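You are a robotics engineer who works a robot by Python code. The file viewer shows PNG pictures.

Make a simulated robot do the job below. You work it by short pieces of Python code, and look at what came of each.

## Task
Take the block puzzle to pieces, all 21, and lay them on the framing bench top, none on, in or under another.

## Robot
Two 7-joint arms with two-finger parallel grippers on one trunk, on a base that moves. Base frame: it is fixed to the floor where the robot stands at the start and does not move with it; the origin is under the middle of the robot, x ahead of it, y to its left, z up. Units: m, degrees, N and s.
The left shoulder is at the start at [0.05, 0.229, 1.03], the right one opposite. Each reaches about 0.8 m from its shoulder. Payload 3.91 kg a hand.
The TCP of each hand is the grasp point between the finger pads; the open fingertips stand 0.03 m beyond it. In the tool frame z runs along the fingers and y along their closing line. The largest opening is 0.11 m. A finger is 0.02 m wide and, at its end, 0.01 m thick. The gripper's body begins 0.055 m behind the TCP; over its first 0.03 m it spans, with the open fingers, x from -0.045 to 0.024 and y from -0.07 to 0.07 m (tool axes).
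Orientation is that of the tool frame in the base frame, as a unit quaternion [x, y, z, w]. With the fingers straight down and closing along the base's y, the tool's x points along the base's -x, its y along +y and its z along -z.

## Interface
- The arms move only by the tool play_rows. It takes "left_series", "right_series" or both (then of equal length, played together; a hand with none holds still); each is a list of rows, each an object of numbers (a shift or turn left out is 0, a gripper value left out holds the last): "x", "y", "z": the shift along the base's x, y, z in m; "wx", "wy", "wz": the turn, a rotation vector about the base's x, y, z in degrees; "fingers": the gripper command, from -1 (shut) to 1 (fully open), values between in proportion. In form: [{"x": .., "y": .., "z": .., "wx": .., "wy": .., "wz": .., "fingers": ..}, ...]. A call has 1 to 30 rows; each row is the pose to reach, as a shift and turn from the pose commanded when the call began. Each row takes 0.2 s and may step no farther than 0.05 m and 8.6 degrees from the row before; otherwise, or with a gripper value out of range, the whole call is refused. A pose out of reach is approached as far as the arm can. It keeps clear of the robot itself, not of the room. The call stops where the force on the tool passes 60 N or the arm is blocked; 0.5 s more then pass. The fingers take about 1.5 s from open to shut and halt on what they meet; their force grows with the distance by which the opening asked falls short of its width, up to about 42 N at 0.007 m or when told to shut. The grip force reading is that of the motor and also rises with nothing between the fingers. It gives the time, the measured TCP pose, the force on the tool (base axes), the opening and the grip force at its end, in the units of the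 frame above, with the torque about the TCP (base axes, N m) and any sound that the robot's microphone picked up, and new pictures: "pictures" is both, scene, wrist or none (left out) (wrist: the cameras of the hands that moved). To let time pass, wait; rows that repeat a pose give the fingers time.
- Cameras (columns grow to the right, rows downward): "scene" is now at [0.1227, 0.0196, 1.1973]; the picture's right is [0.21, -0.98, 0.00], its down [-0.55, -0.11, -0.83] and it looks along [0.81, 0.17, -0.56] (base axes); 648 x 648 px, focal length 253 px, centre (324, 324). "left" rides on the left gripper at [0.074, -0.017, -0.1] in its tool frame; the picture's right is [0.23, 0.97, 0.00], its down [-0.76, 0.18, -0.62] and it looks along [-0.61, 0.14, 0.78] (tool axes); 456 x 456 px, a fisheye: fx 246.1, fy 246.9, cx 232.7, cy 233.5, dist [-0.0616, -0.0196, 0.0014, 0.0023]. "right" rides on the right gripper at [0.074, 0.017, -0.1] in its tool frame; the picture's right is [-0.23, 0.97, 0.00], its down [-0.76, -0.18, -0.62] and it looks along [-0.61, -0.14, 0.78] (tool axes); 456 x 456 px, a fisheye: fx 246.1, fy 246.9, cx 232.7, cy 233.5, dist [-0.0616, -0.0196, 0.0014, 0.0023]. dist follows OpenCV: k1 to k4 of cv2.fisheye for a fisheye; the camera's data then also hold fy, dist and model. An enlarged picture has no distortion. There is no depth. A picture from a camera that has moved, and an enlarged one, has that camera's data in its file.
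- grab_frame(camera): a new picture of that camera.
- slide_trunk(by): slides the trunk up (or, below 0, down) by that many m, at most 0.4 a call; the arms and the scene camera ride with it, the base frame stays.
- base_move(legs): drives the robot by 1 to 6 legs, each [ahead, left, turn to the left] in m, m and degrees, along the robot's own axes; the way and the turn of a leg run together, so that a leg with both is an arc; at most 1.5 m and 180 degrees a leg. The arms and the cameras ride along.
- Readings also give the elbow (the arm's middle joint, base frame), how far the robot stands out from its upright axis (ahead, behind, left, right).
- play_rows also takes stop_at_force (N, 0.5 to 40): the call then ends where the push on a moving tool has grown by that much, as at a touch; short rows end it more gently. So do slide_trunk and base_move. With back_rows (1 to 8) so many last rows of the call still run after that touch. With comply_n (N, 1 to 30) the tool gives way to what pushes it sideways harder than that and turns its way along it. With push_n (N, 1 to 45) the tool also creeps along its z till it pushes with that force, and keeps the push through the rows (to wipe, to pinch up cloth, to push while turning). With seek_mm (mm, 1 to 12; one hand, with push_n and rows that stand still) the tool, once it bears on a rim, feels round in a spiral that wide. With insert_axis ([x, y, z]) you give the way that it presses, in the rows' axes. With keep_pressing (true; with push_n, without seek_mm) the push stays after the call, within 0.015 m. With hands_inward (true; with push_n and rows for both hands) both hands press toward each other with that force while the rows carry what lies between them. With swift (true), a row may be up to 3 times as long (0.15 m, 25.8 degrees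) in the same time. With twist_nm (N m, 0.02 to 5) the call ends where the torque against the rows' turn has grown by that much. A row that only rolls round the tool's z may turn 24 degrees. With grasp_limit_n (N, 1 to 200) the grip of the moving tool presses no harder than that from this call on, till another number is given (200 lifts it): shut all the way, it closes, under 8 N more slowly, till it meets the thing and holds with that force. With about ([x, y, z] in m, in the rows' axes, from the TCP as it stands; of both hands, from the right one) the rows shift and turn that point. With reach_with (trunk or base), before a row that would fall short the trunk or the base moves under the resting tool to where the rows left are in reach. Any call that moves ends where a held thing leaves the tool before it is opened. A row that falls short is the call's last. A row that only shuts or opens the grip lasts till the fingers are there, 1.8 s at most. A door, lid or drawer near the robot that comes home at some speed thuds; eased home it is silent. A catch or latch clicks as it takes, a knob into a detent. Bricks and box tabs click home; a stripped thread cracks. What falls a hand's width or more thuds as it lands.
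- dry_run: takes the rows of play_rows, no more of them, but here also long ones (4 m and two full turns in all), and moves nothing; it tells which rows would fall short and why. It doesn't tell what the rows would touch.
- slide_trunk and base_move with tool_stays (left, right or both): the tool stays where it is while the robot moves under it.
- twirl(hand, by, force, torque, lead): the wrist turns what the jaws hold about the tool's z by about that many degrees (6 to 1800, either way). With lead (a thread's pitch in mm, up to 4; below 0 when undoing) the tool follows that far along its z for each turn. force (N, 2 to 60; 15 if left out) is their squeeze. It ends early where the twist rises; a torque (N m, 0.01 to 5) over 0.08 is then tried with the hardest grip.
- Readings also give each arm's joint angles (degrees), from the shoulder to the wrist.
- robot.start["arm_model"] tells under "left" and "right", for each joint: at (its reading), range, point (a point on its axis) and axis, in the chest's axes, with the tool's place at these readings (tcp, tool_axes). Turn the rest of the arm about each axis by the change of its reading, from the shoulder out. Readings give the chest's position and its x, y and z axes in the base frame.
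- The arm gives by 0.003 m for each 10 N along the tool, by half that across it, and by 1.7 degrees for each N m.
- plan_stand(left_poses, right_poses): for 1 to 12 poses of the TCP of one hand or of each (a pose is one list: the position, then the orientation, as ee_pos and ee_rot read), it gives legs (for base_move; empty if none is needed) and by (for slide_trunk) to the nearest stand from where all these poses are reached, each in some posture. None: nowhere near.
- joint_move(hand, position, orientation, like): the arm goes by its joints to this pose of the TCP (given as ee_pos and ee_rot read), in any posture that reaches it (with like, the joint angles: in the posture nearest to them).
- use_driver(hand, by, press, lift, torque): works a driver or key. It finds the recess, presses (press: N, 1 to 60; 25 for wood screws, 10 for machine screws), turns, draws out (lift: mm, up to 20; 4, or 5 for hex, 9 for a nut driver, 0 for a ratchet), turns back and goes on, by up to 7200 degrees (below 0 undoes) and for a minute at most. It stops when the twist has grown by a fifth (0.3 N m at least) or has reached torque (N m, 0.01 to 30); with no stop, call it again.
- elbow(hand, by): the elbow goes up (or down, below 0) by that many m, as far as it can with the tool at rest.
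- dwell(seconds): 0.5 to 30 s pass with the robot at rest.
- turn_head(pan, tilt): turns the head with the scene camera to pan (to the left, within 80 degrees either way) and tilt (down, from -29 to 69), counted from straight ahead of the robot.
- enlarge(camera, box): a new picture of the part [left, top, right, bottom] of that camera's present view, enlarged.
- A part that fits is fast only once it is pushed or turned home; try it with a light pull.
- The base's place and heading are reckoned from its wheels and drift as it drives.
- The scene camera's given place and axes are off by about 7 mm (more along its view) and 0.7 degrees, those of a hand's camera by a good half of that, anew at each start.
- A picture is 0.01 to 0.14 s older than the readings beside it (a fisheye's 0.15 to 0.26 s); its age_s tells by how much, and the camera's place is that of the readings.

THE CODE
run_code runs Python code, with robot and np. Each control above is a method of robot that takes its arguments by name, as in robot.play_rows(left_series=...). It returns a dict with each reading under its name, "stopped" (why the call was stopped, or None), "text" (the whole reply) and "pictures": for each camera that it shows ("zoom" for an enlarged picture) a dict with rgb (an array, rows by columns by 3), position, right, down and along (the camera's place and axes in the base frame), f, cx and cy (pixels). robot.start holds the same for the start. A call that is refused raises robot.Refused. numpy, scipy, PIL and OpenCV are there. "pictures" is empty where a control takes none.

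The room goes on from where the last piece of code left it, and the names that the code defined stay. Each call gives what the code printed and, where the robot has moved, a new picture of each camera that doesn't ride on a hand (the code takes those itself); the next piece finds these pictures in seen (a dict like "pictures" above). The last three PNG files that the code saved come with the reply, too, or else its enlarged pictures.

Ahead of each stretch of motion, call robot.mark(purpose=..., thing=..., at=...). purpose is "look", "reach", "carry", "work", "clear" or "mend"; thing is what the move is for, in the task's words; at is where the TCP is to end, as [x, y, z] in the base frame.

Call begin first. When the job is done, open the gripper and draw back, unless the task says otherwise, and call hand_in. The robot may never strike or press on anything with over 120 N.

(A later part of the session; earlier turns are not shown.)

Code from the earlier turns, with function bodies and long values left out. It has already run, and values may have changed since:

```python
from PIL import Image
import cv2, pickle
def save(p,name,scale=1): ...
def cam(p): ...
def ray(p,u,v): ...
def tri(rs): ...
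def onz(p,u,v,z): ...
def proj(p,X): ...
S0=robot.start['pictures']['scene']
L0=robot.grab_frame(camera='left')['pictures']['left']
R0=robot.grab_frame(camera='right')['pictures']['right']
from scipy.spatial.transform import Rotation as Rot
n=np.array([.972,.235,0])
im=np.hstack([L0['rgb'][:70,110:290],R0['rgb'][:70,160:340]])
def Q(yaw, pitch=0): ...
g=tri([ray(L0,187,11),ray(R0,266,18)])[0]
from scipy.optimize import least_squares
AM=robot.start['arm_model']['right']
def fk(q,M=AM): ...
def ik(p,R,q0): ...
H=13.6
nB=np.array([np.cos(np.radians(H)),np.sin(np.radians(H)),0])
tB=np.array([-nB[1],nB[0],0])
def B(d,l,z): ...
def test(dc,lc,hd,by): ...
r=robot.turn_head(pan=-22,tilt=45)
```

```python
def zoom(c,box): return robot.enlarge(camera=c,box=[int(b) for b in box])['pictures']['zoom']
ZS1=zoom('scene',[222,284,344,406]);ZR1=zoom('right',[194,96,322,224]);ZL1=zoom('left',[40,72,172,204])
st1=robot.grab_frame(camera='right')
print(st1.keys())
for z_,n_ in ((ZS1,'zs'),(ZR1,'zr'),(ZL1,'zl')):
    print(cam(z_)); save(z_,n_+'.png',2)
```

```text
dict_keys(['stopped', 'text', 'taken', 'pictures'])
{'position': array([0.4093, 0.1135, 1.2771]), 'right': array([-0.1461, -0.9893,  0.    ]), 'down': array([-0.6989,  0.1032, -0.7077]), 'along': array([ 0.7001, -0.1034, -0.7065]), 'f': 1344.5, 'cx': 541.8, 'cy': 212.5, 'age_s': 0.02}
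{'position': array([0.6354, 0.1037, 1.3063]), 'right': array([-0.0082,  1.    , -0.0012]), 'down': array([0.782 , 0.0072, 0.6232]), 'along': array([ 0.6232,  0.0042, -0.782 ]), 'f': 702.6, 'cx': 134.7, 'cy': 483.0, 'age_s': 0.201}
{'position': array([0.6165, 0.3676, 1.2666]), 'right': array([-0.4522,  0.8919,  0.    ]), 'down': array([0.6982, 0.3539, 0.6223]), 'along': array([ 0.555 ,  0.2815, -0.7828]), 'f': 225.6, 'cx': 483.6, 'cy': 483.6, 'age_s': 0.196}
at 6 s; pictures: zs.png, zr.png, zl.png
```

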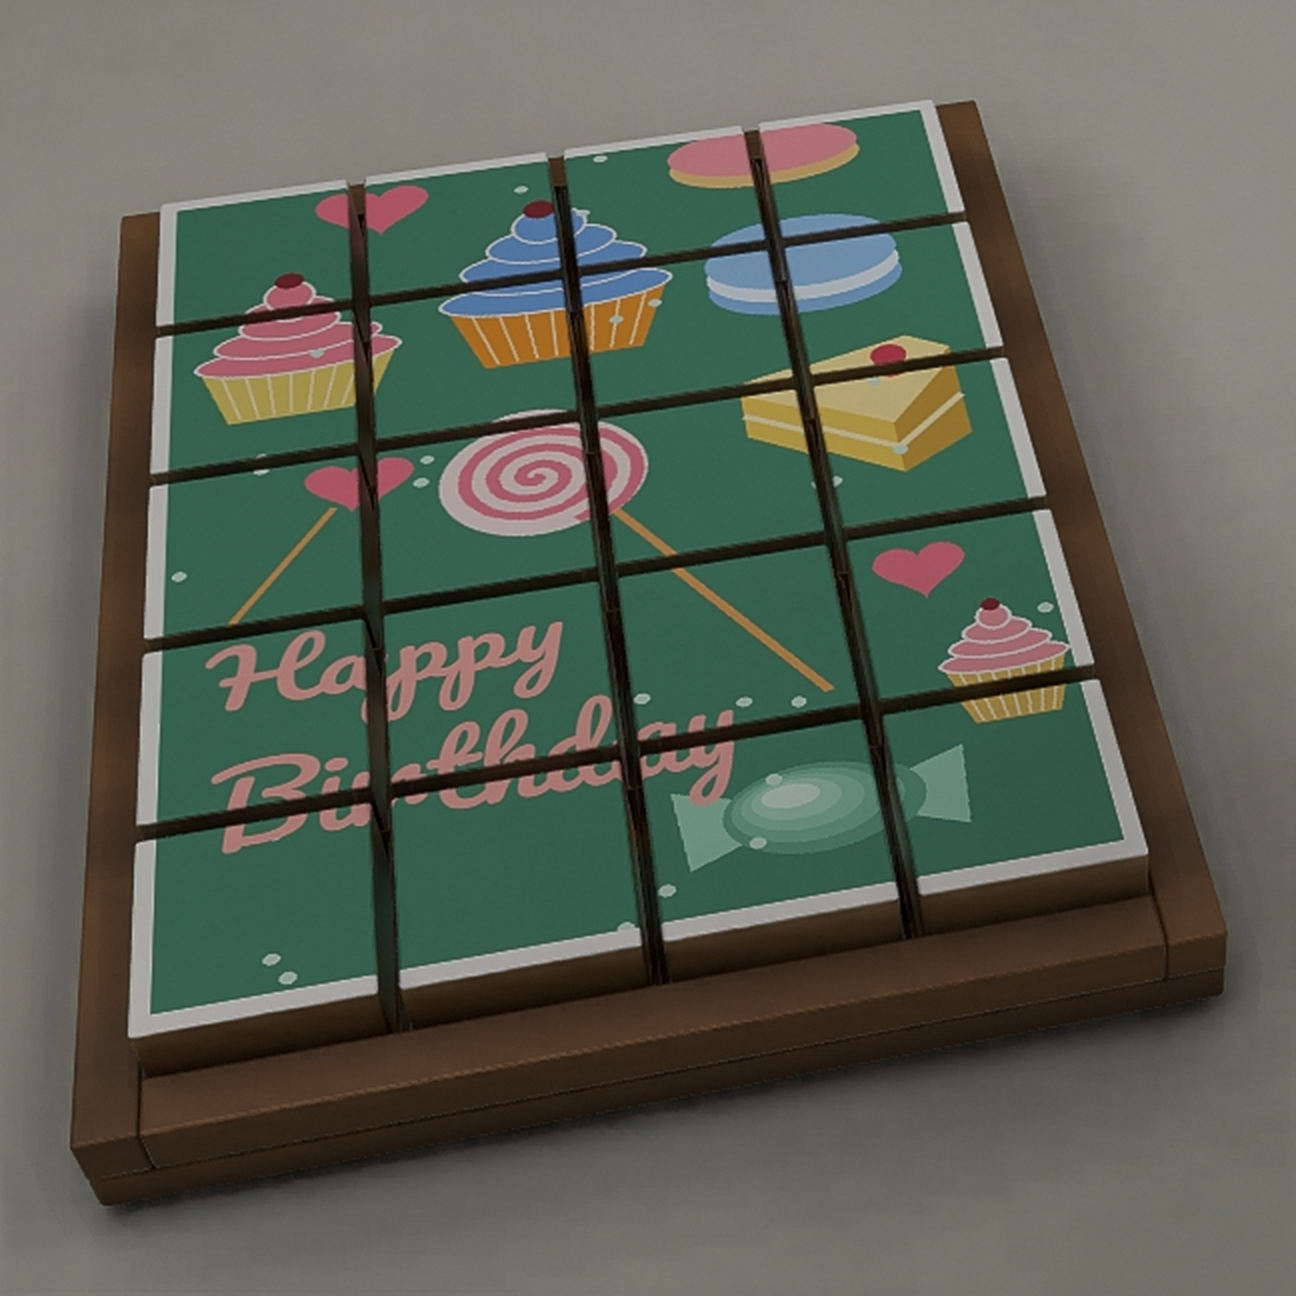

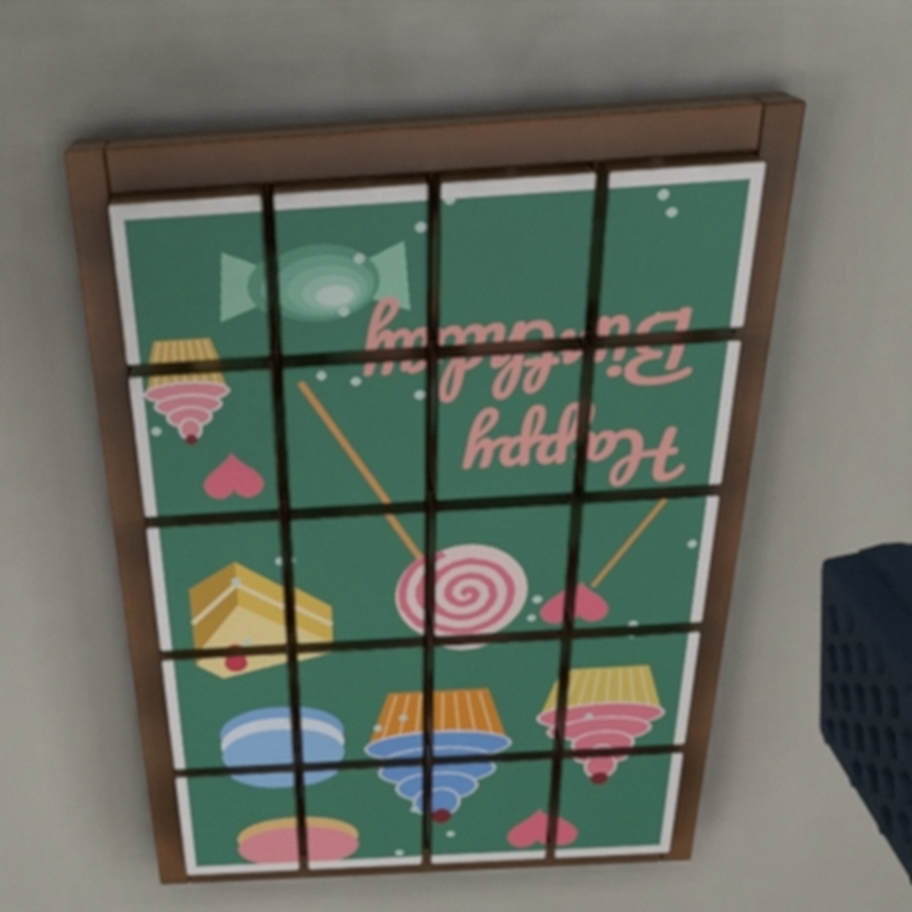

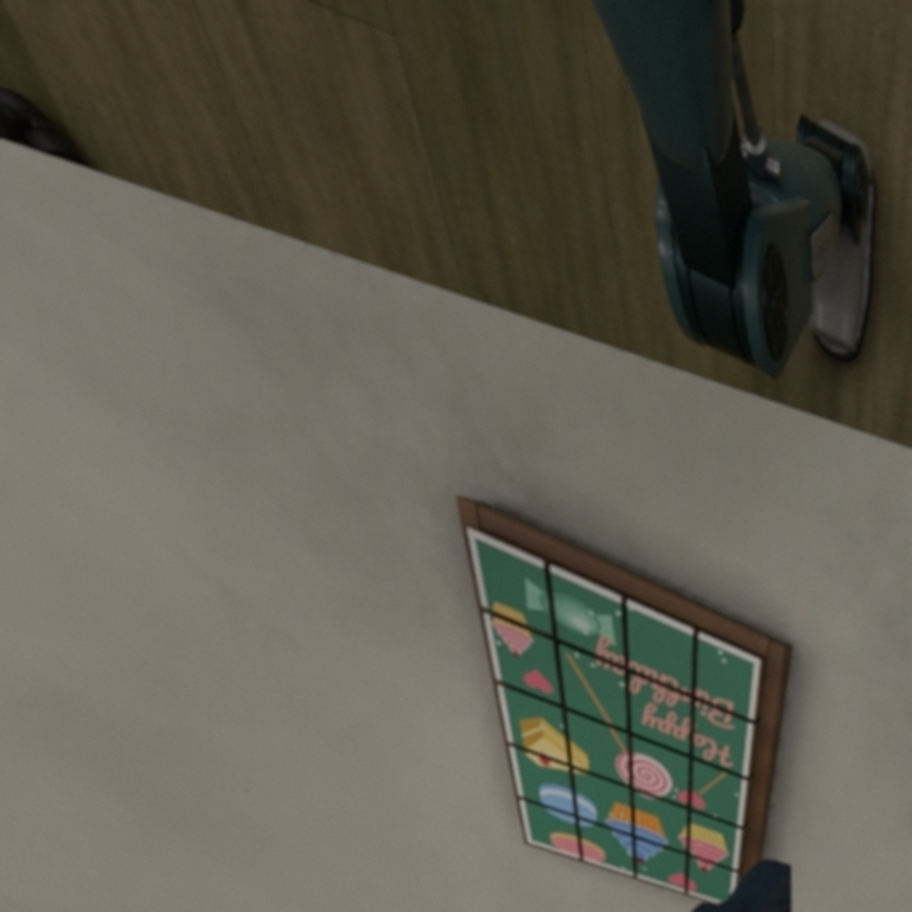

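```python
# tray frame: u along the columns (away from the robot), v to the left; origin in the middle of the grid
def gridpts(pu,pv,g):
    U=lambda r,s:(r-2)*pu+s*(pu-g)/2
    V=lambda c,s:(1.5-c)*pv+s*(pv-g)/2
    P=[(U(0,-1),V(0,1)),(U(0,-1),V(3,-1)),(U(4,1),V(3,-1)),(U(4,1),V(0,1))]
    for c in range(3): P+=[(U(0,-1),V(c,-1)),(U(0,-1),V(c+1,1))]
    for r_ in range(4): P+=[(U(r_,1),V(0,1)),(U(r_+1,-1),V(0,1))]
    for r_ in range(4): P+=[(U(r_,1),V(3,-1)),(U(r_+1,-1),V(3,-1))]
    return np.array(P)
obsS=np.array([(129,1037),(1148,853),(932,100),(161,205),(377,992),(400,988),(641,945),(663,941),(898,898),(920,894),
(136,842),(137,826),(144,655),(145,640),(150,487),(151,474),(156,338),(157,326),(1098,679),(1094,665),(1049,509),(1045,497),(1006,358),(1003,347),(968,222),(965,212)])/2
obsR=np.array([(765,161),(110,206),(190,872),(671,852)])/2
obsL=np.array([(762,658),(467,528),(527,842)])/2
def adj(p,e):
    R=Rot.from_rotvec(e[3:]).as_matrix();q=dict(p)
    q['position']=p['position']+e[:3]
    for k in('right','down','along'):q[k]=R@p[k]
    return q
def W(T,uv,dz=0):
    uv=np.atleast_2d(uv);c,s=np.cos(T[3]),np.sin(T[3])
    return np.stack([T[0]+c*uv[:,0]-s*uv[:,1],T[1]+s*uv[:,0]+c*uv[:,1],T[2]+dz+0*uv[:,0]],1)
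def res(x):
    T=x[:4];G=W(T,gridpts(*x[4:7]))
    return np.r_[(proj(adj(ZS1,x[7:13]),G)-obsS).ravel()/.6,(proj(adj(ZR1,x[13:19]),G[:4])-obsR).ravel()/.6,(proj(adj(ZL1,x[19:25]),G[:3])-obsL).ravel()/.6,
      x[7:10]/.005,x[10:13]/.008,x[13:16]/.003,x[16:19]/.005,x[19:22]/.003,x[22:25]/.005]
s=least_squares(res,np.r_[.82,.15,.86,.07,.047,.047,.003,np.zeros(18)]);x1=s.x
print(x1[:7],np.degrees(x1[3]),x1[7:].reshape(3,6),np.round(s.fun,1))
print(np.sqrt(np.diag(np.linalg.inv(s.jac.T@s.jac)))[:7])
FA=zoom('right',[115,185,191,261]);FB=zoom('right',[300,150,376,226])
Image.fromarray(np.hstack([FA['rgb'],FB['rgb']])).resize((1824,912),Image.LANCZOS).point(lambda v:min(255,int(255*(v/255)**.6))).save('f.png')
print(cam(FA),cam(FB))
FS1=zoom('scene',[180,130,288,238]);FS2=zoom('scene',[290,110,398,218])
Image.fromarray(np.hstack([FS1['rgb'],FS2['rgb']])).point(lambda v:min(255,int(255*(v/255)**.6))).save('fs.png')
```

```text
[0.8319 0.1568 0.8474 0.0697 0.0484 0.0485 0.0041] 3.995767659863905 [[ 0.0087 -0.0044 -0.0065  0.0024  0.0009  0.0025]
 [ 0.0016 -0.0003  0.0022 -0.0062  0.0005 -0.0009]
 [-0.0048  0.0019  0.0002  0.0026  0.007  -0.0044]] [-0.2  0.1 -0.3  0.6  0.5  0.4  0.3  0.1  0.4  0.3  0.   0.2  0.5 -0.2
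  0.4 -0.1  0.2  0.5 -0.4  0.6  0.4  0.1  0.1 -0.6 -0.2 -0.9 -0.5 -0.8
  0.2  0.2 -0.2 -0.   0.1  0.4 -0.4  0.6 -0.2  0.  -0.4 -0.9  0.3  0.3
  0.4 -0.9  0.1  0.2 -0.2 -0.7 -0.4  0.5 -0.5 -0.1  0.7  0.2 -0.1  0.3
 -0.6  0.9 -0.3 -1.4 -0.2  0.8  0.1 -1.2  0.6  0.4  1.7 -0.9 -1.3  0.3
  0.1  0.3  0.5 -0.1  0.7 -1.2  0.1 -0.2 -1.6  0.6  0.1  0.5  1.4 -0.9]
[0.0044 0.0025 0.007  0.0035 0.0007 0.0007 0.0001]
{'position': array([0.6354, 0.1037, 1.3063]), 'right': array([-0.0082,  1.    , -0.0012]), 'down': array([0.782 , 0.0072, 0.6232]), 'along': array([ 0.6232,  0.0042, -0.782 ]), 'f': 1245.3, 'cx': 669.6, 'cy': 288.2, 'age_s': 0.201} {'position': array([0.6354, 0.1037, 1.3063]), 'right': array([-0.0082,  1.    , -0.0012]), 'down': array([0.782 , 0.0072, 0.6232]), 'along': array([ 0.6232,  0.0042, -0.782 ]), 'f': 1030.3, 'cx': -290.5, 'cy': 460.5, 'age_s': 0.201}
at 6 s; pictures: f.png, fs.png
```

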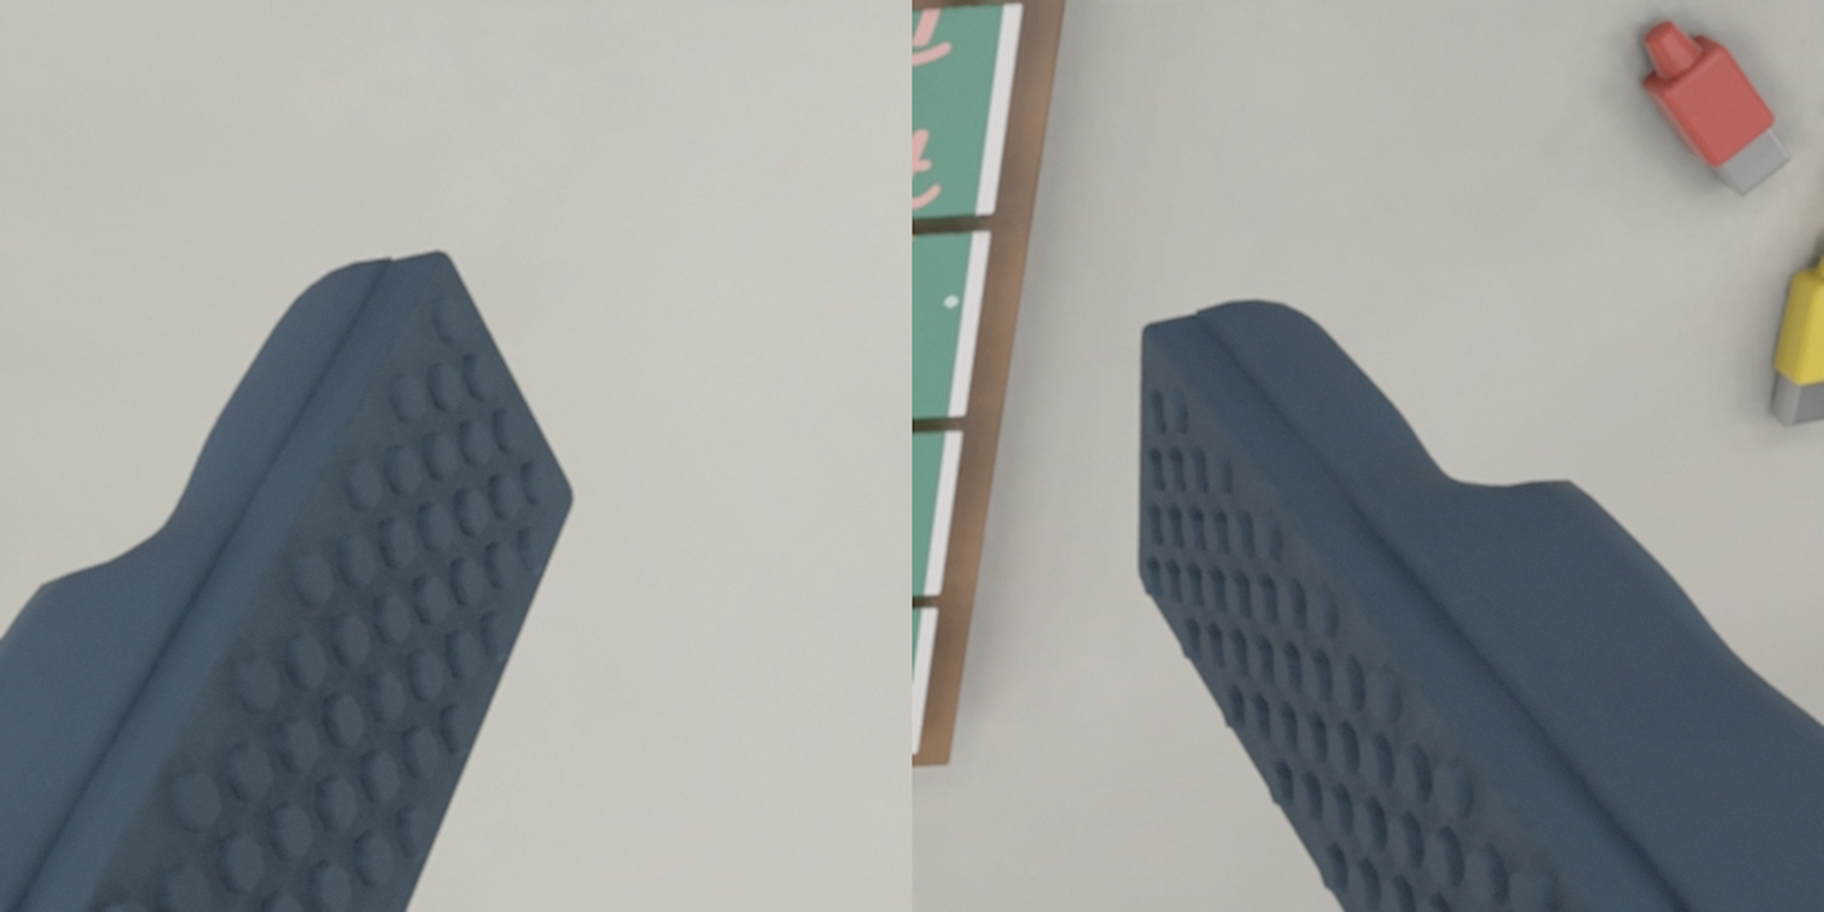

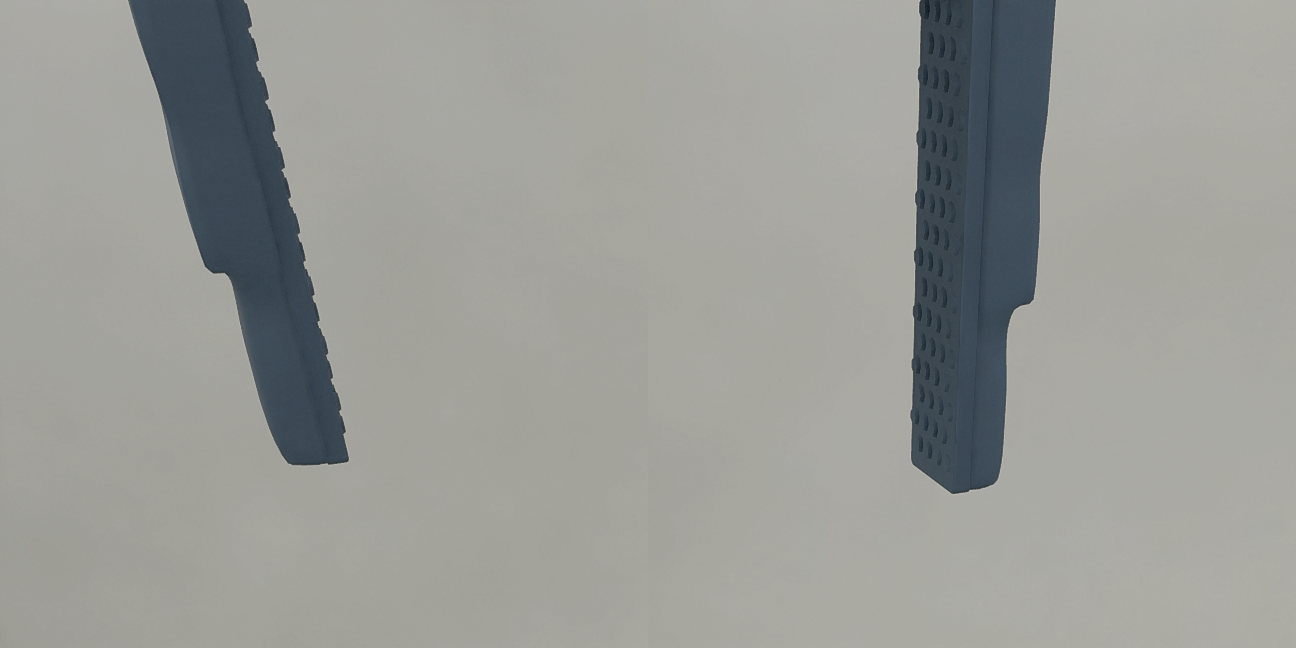

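```python
state=r if 'right_ee_pos' in r else None
def pose(r): return np.array(r['right_ee_pos']),Rot.from_quat(r['right_ee_rot'])
CP,CR=pose(state)
def fcmd(w): return float(np.clip(w/0.11*2-1,-1,1))
def rows_for(P,Rs,Fs):
    out=[]
    for p,R_,f in zip(P,Rs,Fs):
        d=p-CP;w=np.degrees((R_*CR.inv()).as_rotvec())
        o=dict(x=float(d[0]),y=float(d[1]),z=float(d[2]),wx=float(w[0]),wy=float(w[1]),wz=float(w[2]))
        if f is not None:o['fingers']=fcmd(f)
        out.append(o)
    return out
def play(P,Rs,Fs,**kw):
    global CP,CR,state
    r=robot.play_rows(right_series=rows_for(P,Rs,Fs),**kw);state=r
    m,mr=pose(r)
    if r['stopped']: CP,CR=m,mr;print('STOPPED',r['stopped'])
    else: CP,CR=np.array(P[-1]),Rs[-1]
    print('t',r['time_s'],'pos',m,'err mm',np.round((m-P[-1])*1000,1),'rot',np.round(np.degrees((mr*Rs[-1].inv()).as_rotvec()),2),'F',r['right_wrist_force'],'w',r['right_width'],'g',r['right_gripper_force'])
    for k in r:
        if 'sound' in k or 'heard' in k: print(k,r[k])
    return r
def line(p1,R1,n,w=None):
    s=np.arange(1,n+1)/n;s=0.5*s+0.5*(3*s**2-2*s**3)
    rv=(R1*CR.inv()).as_rotvec()
    return [CP+(p1-CP)*a for a in s],[Rot.from_rotvec(rv*a)*CR for a in s],[w]*n
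views=[]
def toolpts(r,P): p,R_=pose(r);return p+R_.apply(P)
tips=lambda w:np.array([[.01,-w/2,.03],[-.01,-w/2,.03],[.01,w/2,.03],[-.01,w/2,.03]])
G=toolpts(state,tips(state['right_width']))
print(proj(FA,G[:2])*2,proj(FB,G[2:])*2)
state1=state
T=x1[:4].copy();p_=x1[4];g_=x1[6]
tgt=W(T,[(-2.5*p_-0.012,0.5*p_)],0.03+0.13)[0]
robot.mark(purpose='reach',thing='block puzzle, front blocks of the first and third column',at=list(map(float,W(T,[(-2.5*p_-0.012,0.5*p_)],0.02)[0])))
r=play(*line(tgt,Q(4.0),6,0.087),pictures='wrist')
state2=r;save(r['pictures']['right'],'right.png',2)
```

```text
[[424.6709 225.1197]
 [561.3794 482.9664]] [[201.7015 301.1345]
 [200.5376 563.6993]]
t 7.3 pos [0.6969 0.1707 1.0093] err mm [-0.6 -1.   1.9] rot [ 0.   -0.    0.01] F [-0.1, 0.8, -0.2] w 0.087 g 0.1
at 7 s; pictures: scene, right.png
```

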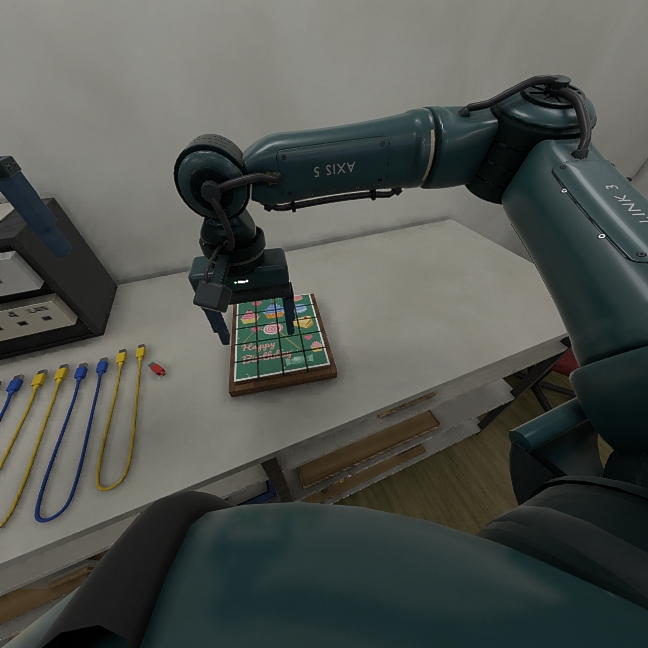

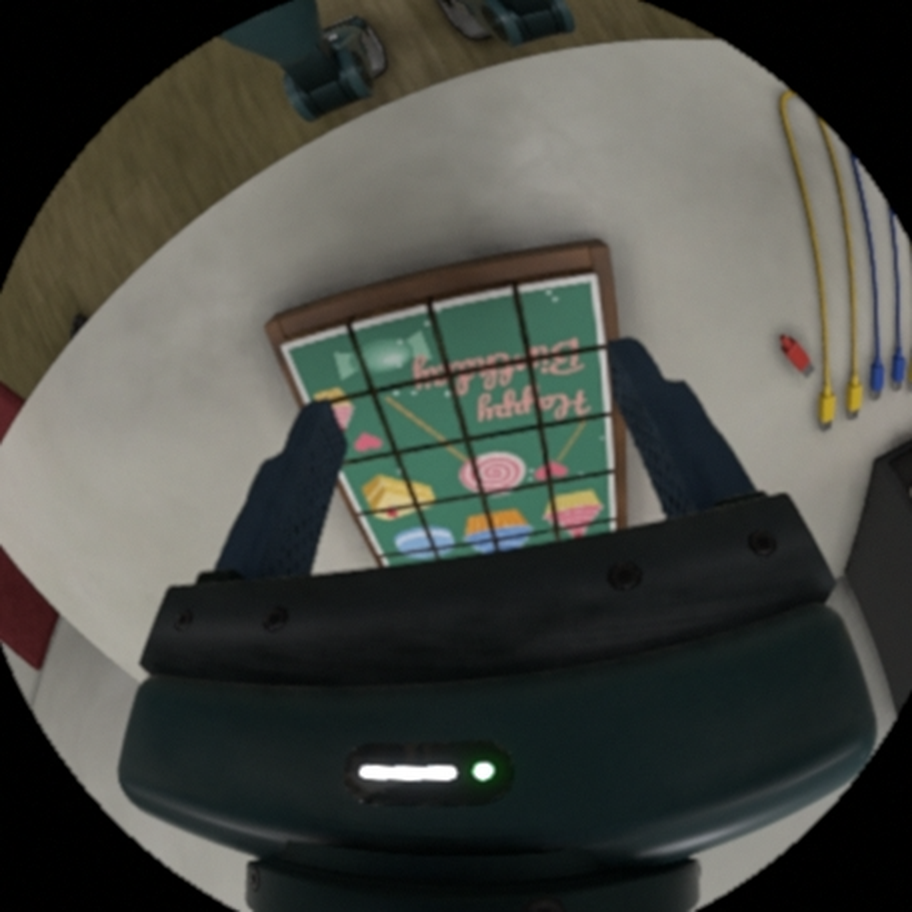

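```python
ZR2=zoom('right',[128,110,320,302]);print(cam(ZR2));print(cam(state2['pictures']['right']))
ZS2=zoom('scene',[222,284,344,406]);print(cam(ZS2))
SC=4000.  # px per m
def ortho(p,T,dz=0,ext=(-.15,.15,-.125,.125),sc=SC):
    us=np.arange(ext[1],ext[0],-1/sc);vs=np.arange(ext[3],ext[2],-1/sc)
    U,V=np.meshgrid(us,vs,indexing='ij')
    q=proj(p,W(T,np.stack([U.ravel(),V.ravel()],1),dz)).astype(np.float32)
    return cv2.remap(p['rgb'],q[:,0].reshape(U.shape)-0.5,q[:,1].reshape(U.shape)-0.5,cv2.INTER_CUBIC)
# template in units of the first fit
p0=x1[4:6].mean()
TM=ortho(adj(ZS1,x1[7:13]),x1[:4])
def pix(u,v,ext=(-.15,.15,-.125,.125)): return (ext[3]-v)*SC,(ext[1]-u)*SC
def match(p,T,k=1.0,thr=0.8,sr=40):
    # returns template coords and picture pixels
    ext=tuple(np.array([-.15,.15,-.125,.125])*k)
    O=ortho(p,T,ext=ext,sc=SC/k)[:TM.shape[0],:TM.shape[1]]
    A=cv2.GaussianBlur(cv2.cvtColor(TM,cv2.COLOR_RGB2GRAY),(0,0),1.5).astype(np.float32);Bm=cv2.cvtColor(O,cv2.COLOR_RGB2GRAY).astype(np.float32)
    uv=[];px=[]
    for i in range(6):
        for j in range(5):
            u=(i-2.5)*p0;v=(2-j)*p0
            if i in(0,5) or j in(0,4):continue
            x,y=[int(round(a)) for a in pix(u,v)];h=64
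            m=cv2.matchTemplate(Bm[y-h-sr:y+h+sr,x-h-sr:x+h+sr],A[y-h:y+h,x-h:x+h],cv2.TM_CCOEFF_NORMED)
            _,mx,_,(a,b)=cv2.minMaxLoc(m)
            if mx<thr or not(0<a<2*sr and 0<b<2*sr):continue
            da=0.5*(m[b,a-1]-m[b,a+1])/(m[b,a-1]-2*m[b,a]+m[b,a+1]);db=0.5*(m[b-1,a]-m[b+1,a])/(m[b-1,a]-2*m[b,a]+m[b+1,a])
            uv.append((u,v));px.append(proj(p,W(T,[(k*(u-(b+db-sr)/SC),k*(v-(a+da-sr)/SC))]))[0])
    return np.array(uv),np.array(px),O
u2,px2,O2=match(ZR2,x1[:4]);u1,px1,O1=match(ZR1,x1[:4])
print(len(u1),len(u2))
Image.fromarray(np.hstack([TM,O1,O2])).resize((1800,720)).save('o.png')
save(ZR2,'zr.png',2)
```

```text
{'position': array([0.6231, 0.1831, 1.1112]), 'right': array([ 0.1562,  0.9877, -0.0003]), 'down': array([ 0.772 , -0.1219,  0.6239]), 'along': array([ 0.6162, -0.0977, -0.7815]), 'f': 482.8, 'cx': 252.1, 'cy': 301.1, 'age_s': 0.215}
{'position': array([0.6231, 0.1831, 1.1112]), 'right': array([ 0.1562,  0.9877, -0.0003]), 'down': array([ 0.772 , -0.1219,  0.6239]), 'along': array([ 0.6162, -0.0977, -0.7815]), 'f': 246.1, 'cx': 232.7, 'cy': 233.5, 'fy': 246.9, 'dist': array([-0.0616, -0.0196,  0.0014,  0.0023]), 'model': 'fisheye', 'age_s': 0.215}
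{'position': array([0.4092, 0.1133, 1.2771]), 'right': array([-0.1462, -0.9893, -0.0002]), 'down': array([-0.6989,  0.1035, -0.7077]), 'along': array([ 0.7002, -0.1033, -0.7065]), 'f': 1344.5, 'cx': 541.8, 'cy': 212.5, 'age_s': 0.034}
12 11
at 7 s; pictures: o.png, zr.png
```

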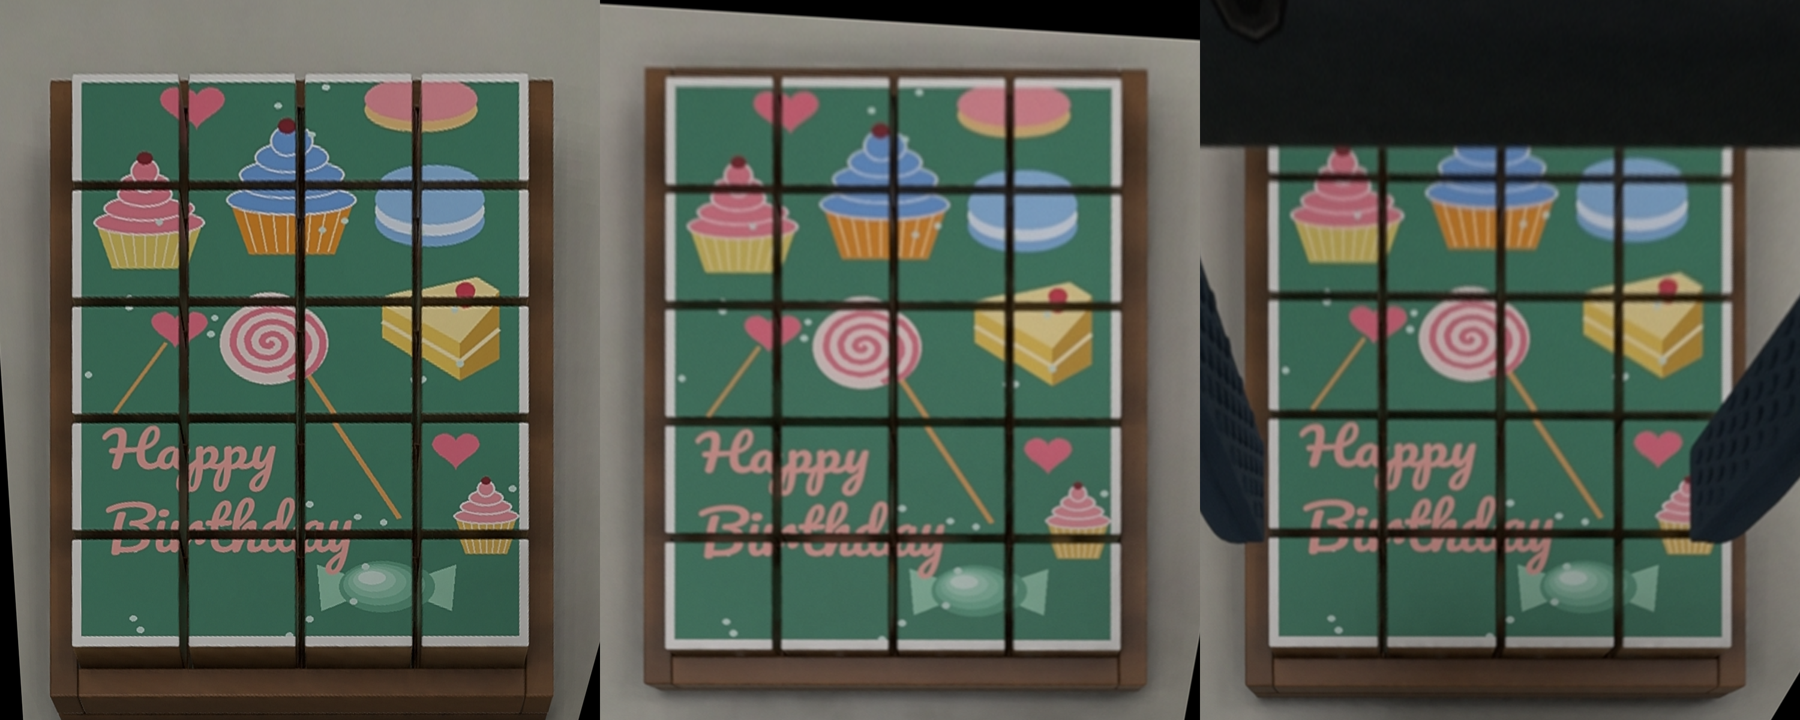

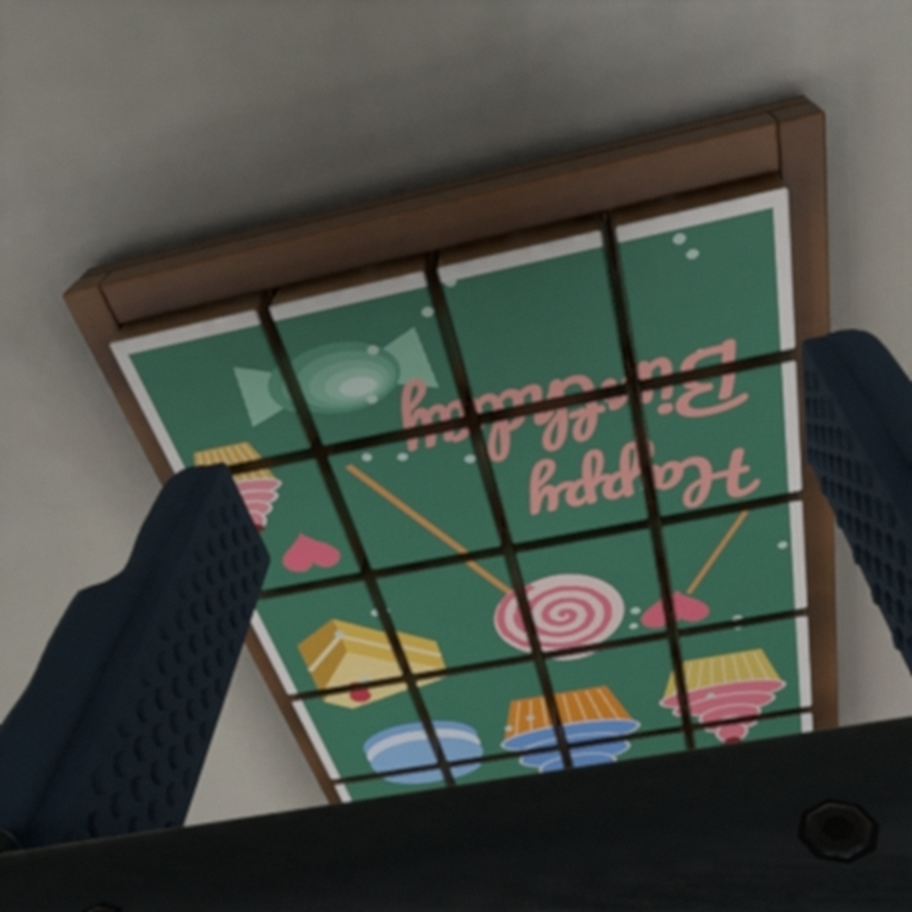

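```python
def hadj(p,e):
    M=np.stack([p['right'],p['down'],p['along']],1)
    return adj(p,np.r_[M@e[:3],M@e[3:]])
HV=[(ZR1,u1,px1),(ZR2,u2,px2)]
TIP=[(FA,state1,[0,1],np.array([(443,249),(575,497)])/2),(FB,state1,[2,3],np.array([(230,325),(227,581)])/2),
     (ZR2,state2,[0,1,2],np.array([(226,462),(271,561),(802,341)])/2)]
Gs=gridpts(*x1[4:7])
def res(x):
    T=x[:4];k=x[4];e=x[5:11];o=[]
    for p,uv,px in HV: o.append((proj(hadj(p,e),W(T,uv*k))-px).ravel()/.4)
    o.append((proj(hadj(ZR1,e),W(T,Gs[:4]*k))-obsR).ravel()/.7)
    o.append((proj(hadj(ZR2,e),W(T,Gs[:2]*k))-np.array([(787,188),(109,343)])/2).ravel()/.7)
    for p,st,idx,px in TIP:
        tp=tips(st['right_width']+x[23]);tp[:,0]*=x[24];tp[:,2]+=x[25]
        o.append((proj(hadj(p,e),toolpts(st,tp[idx]))-px).ravel()/(p['f']/500))
    o.append((proj(adj(ZS1,x[11:17]),W(T,Gs*k))-obsS).ravel()/.6)
    o.append((proj(hadj(ZL1,x[17:23]),W(T,Gs[:3]*k))-obsL).ravel()/.7)
    o+=[e[:3]/.003,e[3:]/.005,x[11:14]/.006,x[14:17]/.008,x[17:20]/.003,x[20:23]/.005,[x[23]/.001,(x[24]-1)/.05,x[25]/.0007]]
    return np.concatenate(o)
def solve(x0):
    s=least_squares(res,x0,x_scale=0.001);x=s.x
    sd=np.sqrt(np.diag(np.linalg.inv(s.jac.T@s.jac)))
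    print('T',x[:4],np.degrees(x[3]),'pitch',x[4]*p0,'gap',x[4]*x1[6],'sd',sd[:5]);print('hand',x[5:11],'scene',x[11:17],'left',x[17:23],x[23:]);print('rms',np.sqrt(np.mean(s.fun**2)),np.abs(s.fun).max())
    return x,s
x2,s=solve(np.r_[x1[:4],1,np.zeros(18),0,1,0]);print(np.round(s.fun,1))
```

```text
T [0.824  0.156  0.8561 0.07  ] 4.012251767906276 pitch 0.047286887324932504 gap 0.0039893939969941625 sd [0.0008 0.0004 0.0012 0.002  0.0021]
hand [-0.0016 -0.0011  0.0002  0.0021 -0.0008 -0.0025] scene [ 0.0108 -0.0042 -0.0079  0.0024  0.0009  0.0028] left [ 0.0011 -0.0058 -0.0034  0.0083 -0.0005  0.0064] [ 0.0006  0.9702 -0.0002]
rms 0.6632924315367202 2.6928756632801725
[ 0.1 -0.5  0.  -0.2  0.   0.   0.3 -0.6 -0.1 -0.1  0.2 -0.1  0.3 -0.3
  0.  -0.1  0.2  0.3  0.4 -0.3  0.1  0.3  0.3  0.4  0.2 -0.2  0.5 -0.
  0.3  0.3 -0.  -0.4 -0.2 -0.3 -0.   0.1 -0.2 -0.4 -0.4 -0.2 -0.3  0.2
 -0.6 -0.3 -0.3  0.4  0.4  0.7 -0.6  0.1 -1.7  1.8 -1.2 -0.4  0.2  0.5
  0.5  1.1  1.6  0.7  1.3  1.   1.4  0.7  1.2  0.2 -1.8 -1.2 -1.1 -1.2
 -2.7 -0.4 -0.2  0.1 -0.3  0.6  0.5  0.4  0.3  0.1  0.4  0.3  0.   0.2
  0.5 -0.2  0.4 -0.1  0.1  0.5 -0.4  0.6  0.4  0.1  0.1 -0.6 -0.2 -0.9
 -0.5 -0.8  0.2  0.2 -0.2  0.   0.1  0.4 -0.4  0.6 -0.2  0.  -0.4 -0.9
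  0.3  0.3  0.4 -0.9  0.2  0.2 -0.2 -0.7 -0.4  0.5 -0.5 -0.1 -0.6  0.3
  0.3 -1.   0.5  0.2 -0.5 -0.4  0.1  0.4 -0.2 -0.5  1.8 -0.7 -1.3  0.3
  0.1  0.3  0.4 -1.9 -1.1  1.7 -0.1  1.3  0.6 -0.6 -0.3]
at 7 s; pictures: none, as the robot has not moved
```

```python
X=x2;T=X[:4].copy();eH=X[5:11];eS=X[11:17]
def toT(P,T_=None):
    T_=T if T_ is None else T_
    d=np.atleast_2d(P)-T_[:3];c,s=np.cos(T_[3]),np.sin(T_[3])
    return np.stack([c*d[:,0]+s*d[:,1],-s*d[:,0]+c*d[:,1],d[:,2]],1)
cs=[adj(ZS1,eS),hadj(ZR1,eH),hadj(ZR2,eH)]
for k,v in dict(oFL=[(71,1148),(805,102),(825,112)],oFR=[(1227,932),(66,155),(64,296)],oBR=[(974,100),(161,883),None],oBL=[(121,217),(691,859),None],
  iFL=[(142,1077),(759,151),(780,171)],iFR=[(1150,895),(110,192),(119,325)],uFL=[(104,1206),None,(806,95)],uFR=[(1224,993),None,(88,268)],bFL=[(129,1037),(765,161),(787,188)],bFR=[(1148,853),(110,206),(109,343)]).items():
    P,e=tri([ray(c,a[0]/2,a[1]/2) for c,a in zip(cs,v) if a]);print(k,np.round(toT(P)[0]*1000,1),e)
# heights from the upright corner edges in the scene picture
for top,pts_ in (((71,1148),[(90,1180),(104,1206)]),((1227,932),[(1225,969),(1224,993)])):
    P=onz(cs[0],top[0]/2,top[1]/2,T[2]-0.013)
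    for a in pts_:
        zs=np.linspace(-.04,0,401);d=np.linalg.norm(proj(cs[0],P+np.outer(zs,[0,0,1]))-np.array(a)/2,axis=1);print(zs[d.argmin()],d.min())
```

```text
oFL [-128.4  105.3  -12.6] [0.1, 0.1, 0.2]
oFR [-127.9 -105.1  -12.8] [0.3, 0.3, 0.2]
oBR [ 126.2 -104.7   -9.7] [0.0, 0.0]
oBL [128.2 105.1 -11.5] [0.1, 0.1]
iFL [-117.2   93.4  -11.3] [0.3, 0.3, 0.1]
iFR [-117.6  -93.1  -11.2] [0.2, 0.3, 0.3]
uFL [-128.4  105.2  -33.1] [0.4, 0.4]
uFR [-128.6 -105.2  -32.9] [0.4, 0.4]
bFL [-116.4   92.5    0.4] [0.1, 0.1, 0.1]
bFR [-116.4  -92.5    0.4] [0.2, 0.2, 0.3]
-0.0115 1.07546089481792
-0.0209 1.2885344947673754
-0.012399999999999998 0.14122846572887426
-0.0206 0.3644571351567641
at 7 s; pictures: none, as the robot has not moved
```

```python
pp=0.0473;bb=0.0433;YAW=np.degrees(T[3])
def TP(u,v,dz): return W(T,[(u,v)],dz+0.03)[0]   # TCP for upright fingertips at dz over the block tops
CP,CR=pose(state)
tgt=TP(-0.1163-0.010-0.005,0.5*pp,-0.0085)
robot.mark(purpose='reach',thing='block puzzle, front blocks of the first and third column',at=list(map(float,tgt)))
s=np.array([.2,.48,.74,.9,.975,1]);P=[CP+(tgt-CP)*np.array([min(1,a*1.3),min(1,a*1.3),a]) for a in s]
r=play(P,[Q(YAW)]*6,[0.085]*6,pictures='wrist');state3=r
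ZR3=zoom('right',[100,100,340,340]);save(ZR3,'zr.png',2)
ZS3=zoom('scene',[222,284,344,406]);save(ZS3,'zs.png',1.5)
print(np.round(toT(toolpts(r,tips(r['right_width'])))*1000,1))
```

```text
t 8.9 pos [0.6914 0.1699 0.8769] err mm [ 0.  -0.5 -0.7] rot [0. 0. 0.] F [0.1, -0.7, 0.6] w 0.0849 g 0.0
[[-141.3  -19.4   -9.2]
 [-121.3  -19.4   -9.2]
 [-141.3   65.5   -9.2]
 [-121.3   65.5   -9.2]]
at 9 s; pictures: scene, zr.png, zs.png
```

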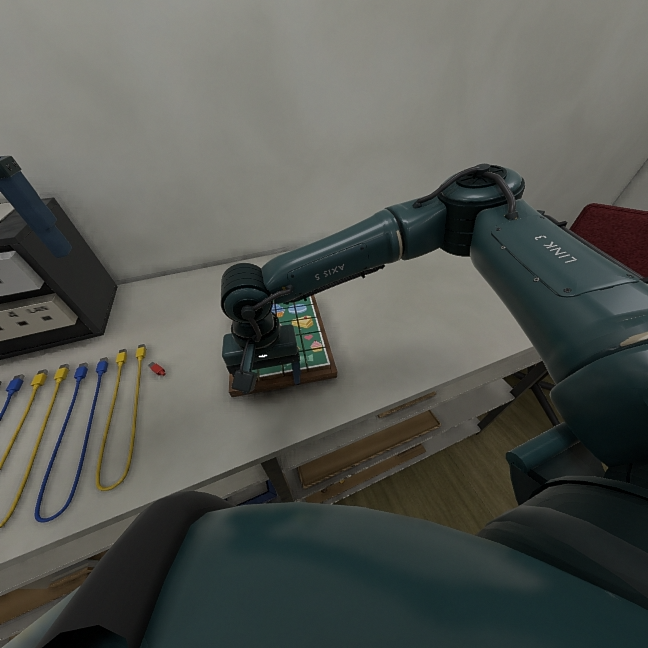

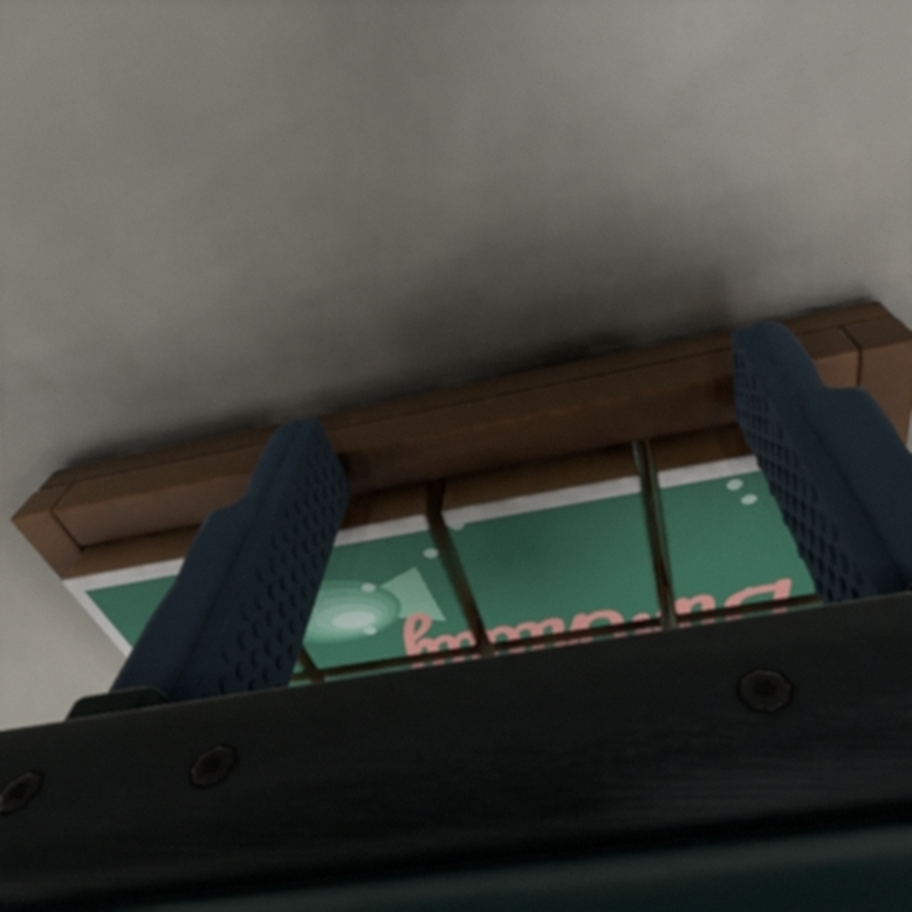

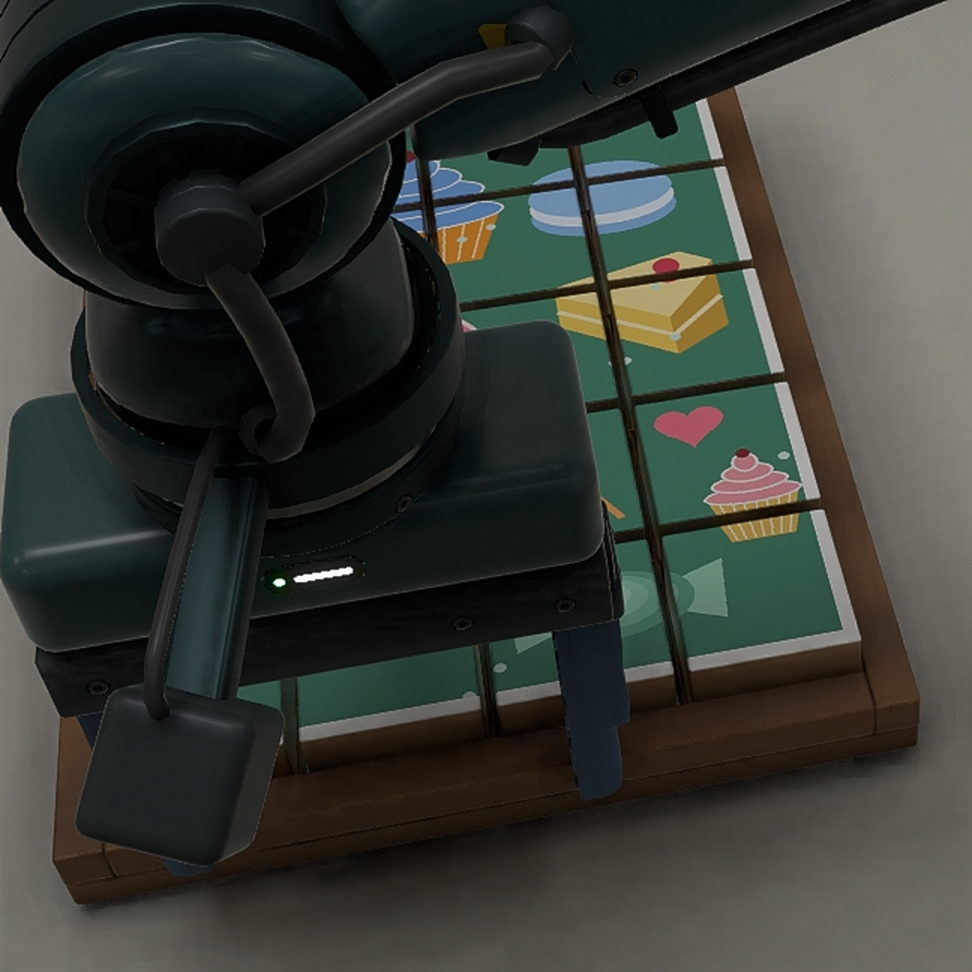

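```python
def res2(x):
    T=x[:4];k=x[4];e=x[5:11]
    o=[res(x)]
    o.append((proj(hadj(ZR3,e),W(T,Gs[[1,7,6,5,4]]*k))-np.array([(62,579),(427,514),(443,511),(640,476),(659,473)])/2).ravel()/.6)
    tp=tips(state3['right_width']+x[23]);tp[:,0]*=x[24];tp[:,2]+=x[25]
    o.append((proj(hadj(ZR3,e),toolpts(state3,tp[:3]))-np.array([(321,419),(351,489),(733,330)])/2).ravel()/.8)
    return np.concatenate(o)
s=least_squares(res2,x2,x_scale=.001);x3=s.x;print(x3[:5],x3[4]*p0,x3[5:11],x3[23:],np.round(s.fun[-16:],1))
X=x3;T=X[:4].copy();eH=X[5:11];eS=X[11:17];YAW=np.degrees(T[3])
print(np.round(toT(toolpts(state,tips(state['right_width'])))*1000,1))
```

```text
[0.8232 0.1551 0.8567 0.0607 0.9833] 0.047638511761037304 [-0.0022 -0.0002 -0.0041  0.0036 -0.0037  0.0036] [0.0031 0.9861 0.0002] [-6.   3.8 -4.1  2.5 -2.9  2.4 -1.5  1.6 -1.5  1.2 -7.8  1.5 -4.9  2.9
 -6.1  1.6]
[[-140.3  -19.8   -9.8]
 [-120.3  -19.6   -9.8]
 [-141.1   65.1   -9.8]
 [-121.1   65.3   -9.8]]
at 9 s; pictures: none, as the robot has not moved
```

```python
X=x2;T=X[:4].copy();eH=X[5:11];eS=X[11:17];YAW=np.degrees(T[3])
print(cam(ZR3),cam(state3['pictures']['right']))
def overlay(p,PP,name,scale=2,gam=0.7):
    im=cv2.resize((255*(p['rgb']/255.)**gam).astype(np.uint8),None,fx=scale,fy=scale,interpolation=cv2.INTER_CUBIC)
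    for q in proj(p,PP)*scale: cv2.circle(im,(int(q[0]),int(q[1])),3,(255,0,0),-1)
    if name:Image.fromarray(im).save(name)
    return im
PP=np.vstack([W(T,Gs*X[4]),toolpts(state3,tips(state3['right_width']))])
print(proj(hadj(ZR3,eH),PP[[1,7,6,5,4,-4,-3,-2]])*2)
a=overlay(hadj(ZR3,eH),PP,'o.png')
Z_=zoom('right',[150,130,310,290]);print(cam(Z_))
a=overlay(hadj(Z_,eH),PP,'o2.png')
a=overlay(hadj(robot.grab_frame(camera='right')['pictures']['right'],eH),PP,'o3.png',3)
```

```text
{'position': array([0.6178, 0.1844, 0.9773]), 'right': array([ 0.1559,  0.9878, -0.0003]), 'down': array([ 0.7725, -0.1217,  0.6233]), 'along': array([ 0.6157, -0.0974, -0.782 ]), 'f': 356.1, 'cx': 259.2, 'cy': 261.0, 'age_s': 0.219} {'position': array([0.6178, 0.1844, 0.9773]), 'right': array([ 0.1559,  0.9878, -0.0003]), 'down': array([ 0.7725, -0.1217,  0.6233]), 'along': array([ 0.6157, -0.0974, -0.782 ]), 'f': 246.1, 'cx': 232.7, 'cy': 233.5, 'fy': 246.9, 'dist': array([-0.0616, -0.0196,  0.0014,  0.0023]), 'model': 'fisheye', 'age_s': 0.219}
[[ 46.9279 590.6048]
 [416.3089 523.6848]
 [433.9736 520.4845]
 [634.5109 484.1535]
 [653.81   480.6572]
 [304.4577 418.6481]
 [340.3905 494.2021]
 [717.4268 332.8644]]
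{'position': array([0.6178, 0.1844, 0.9773]), 'right': array([ 0.1559,  0.9878, -0.0003]), 'down': array([ 0.7725, -0.1217,  0.6233]), 'along': array([ 0.6157, -0.0974, -0.782 ]), 'f': 618.8, 'cx': 236.3, 'cy': 299.5, 'age_s': 0.219}
at 9 s; pictures: o.png, o2.png, o3.png
```

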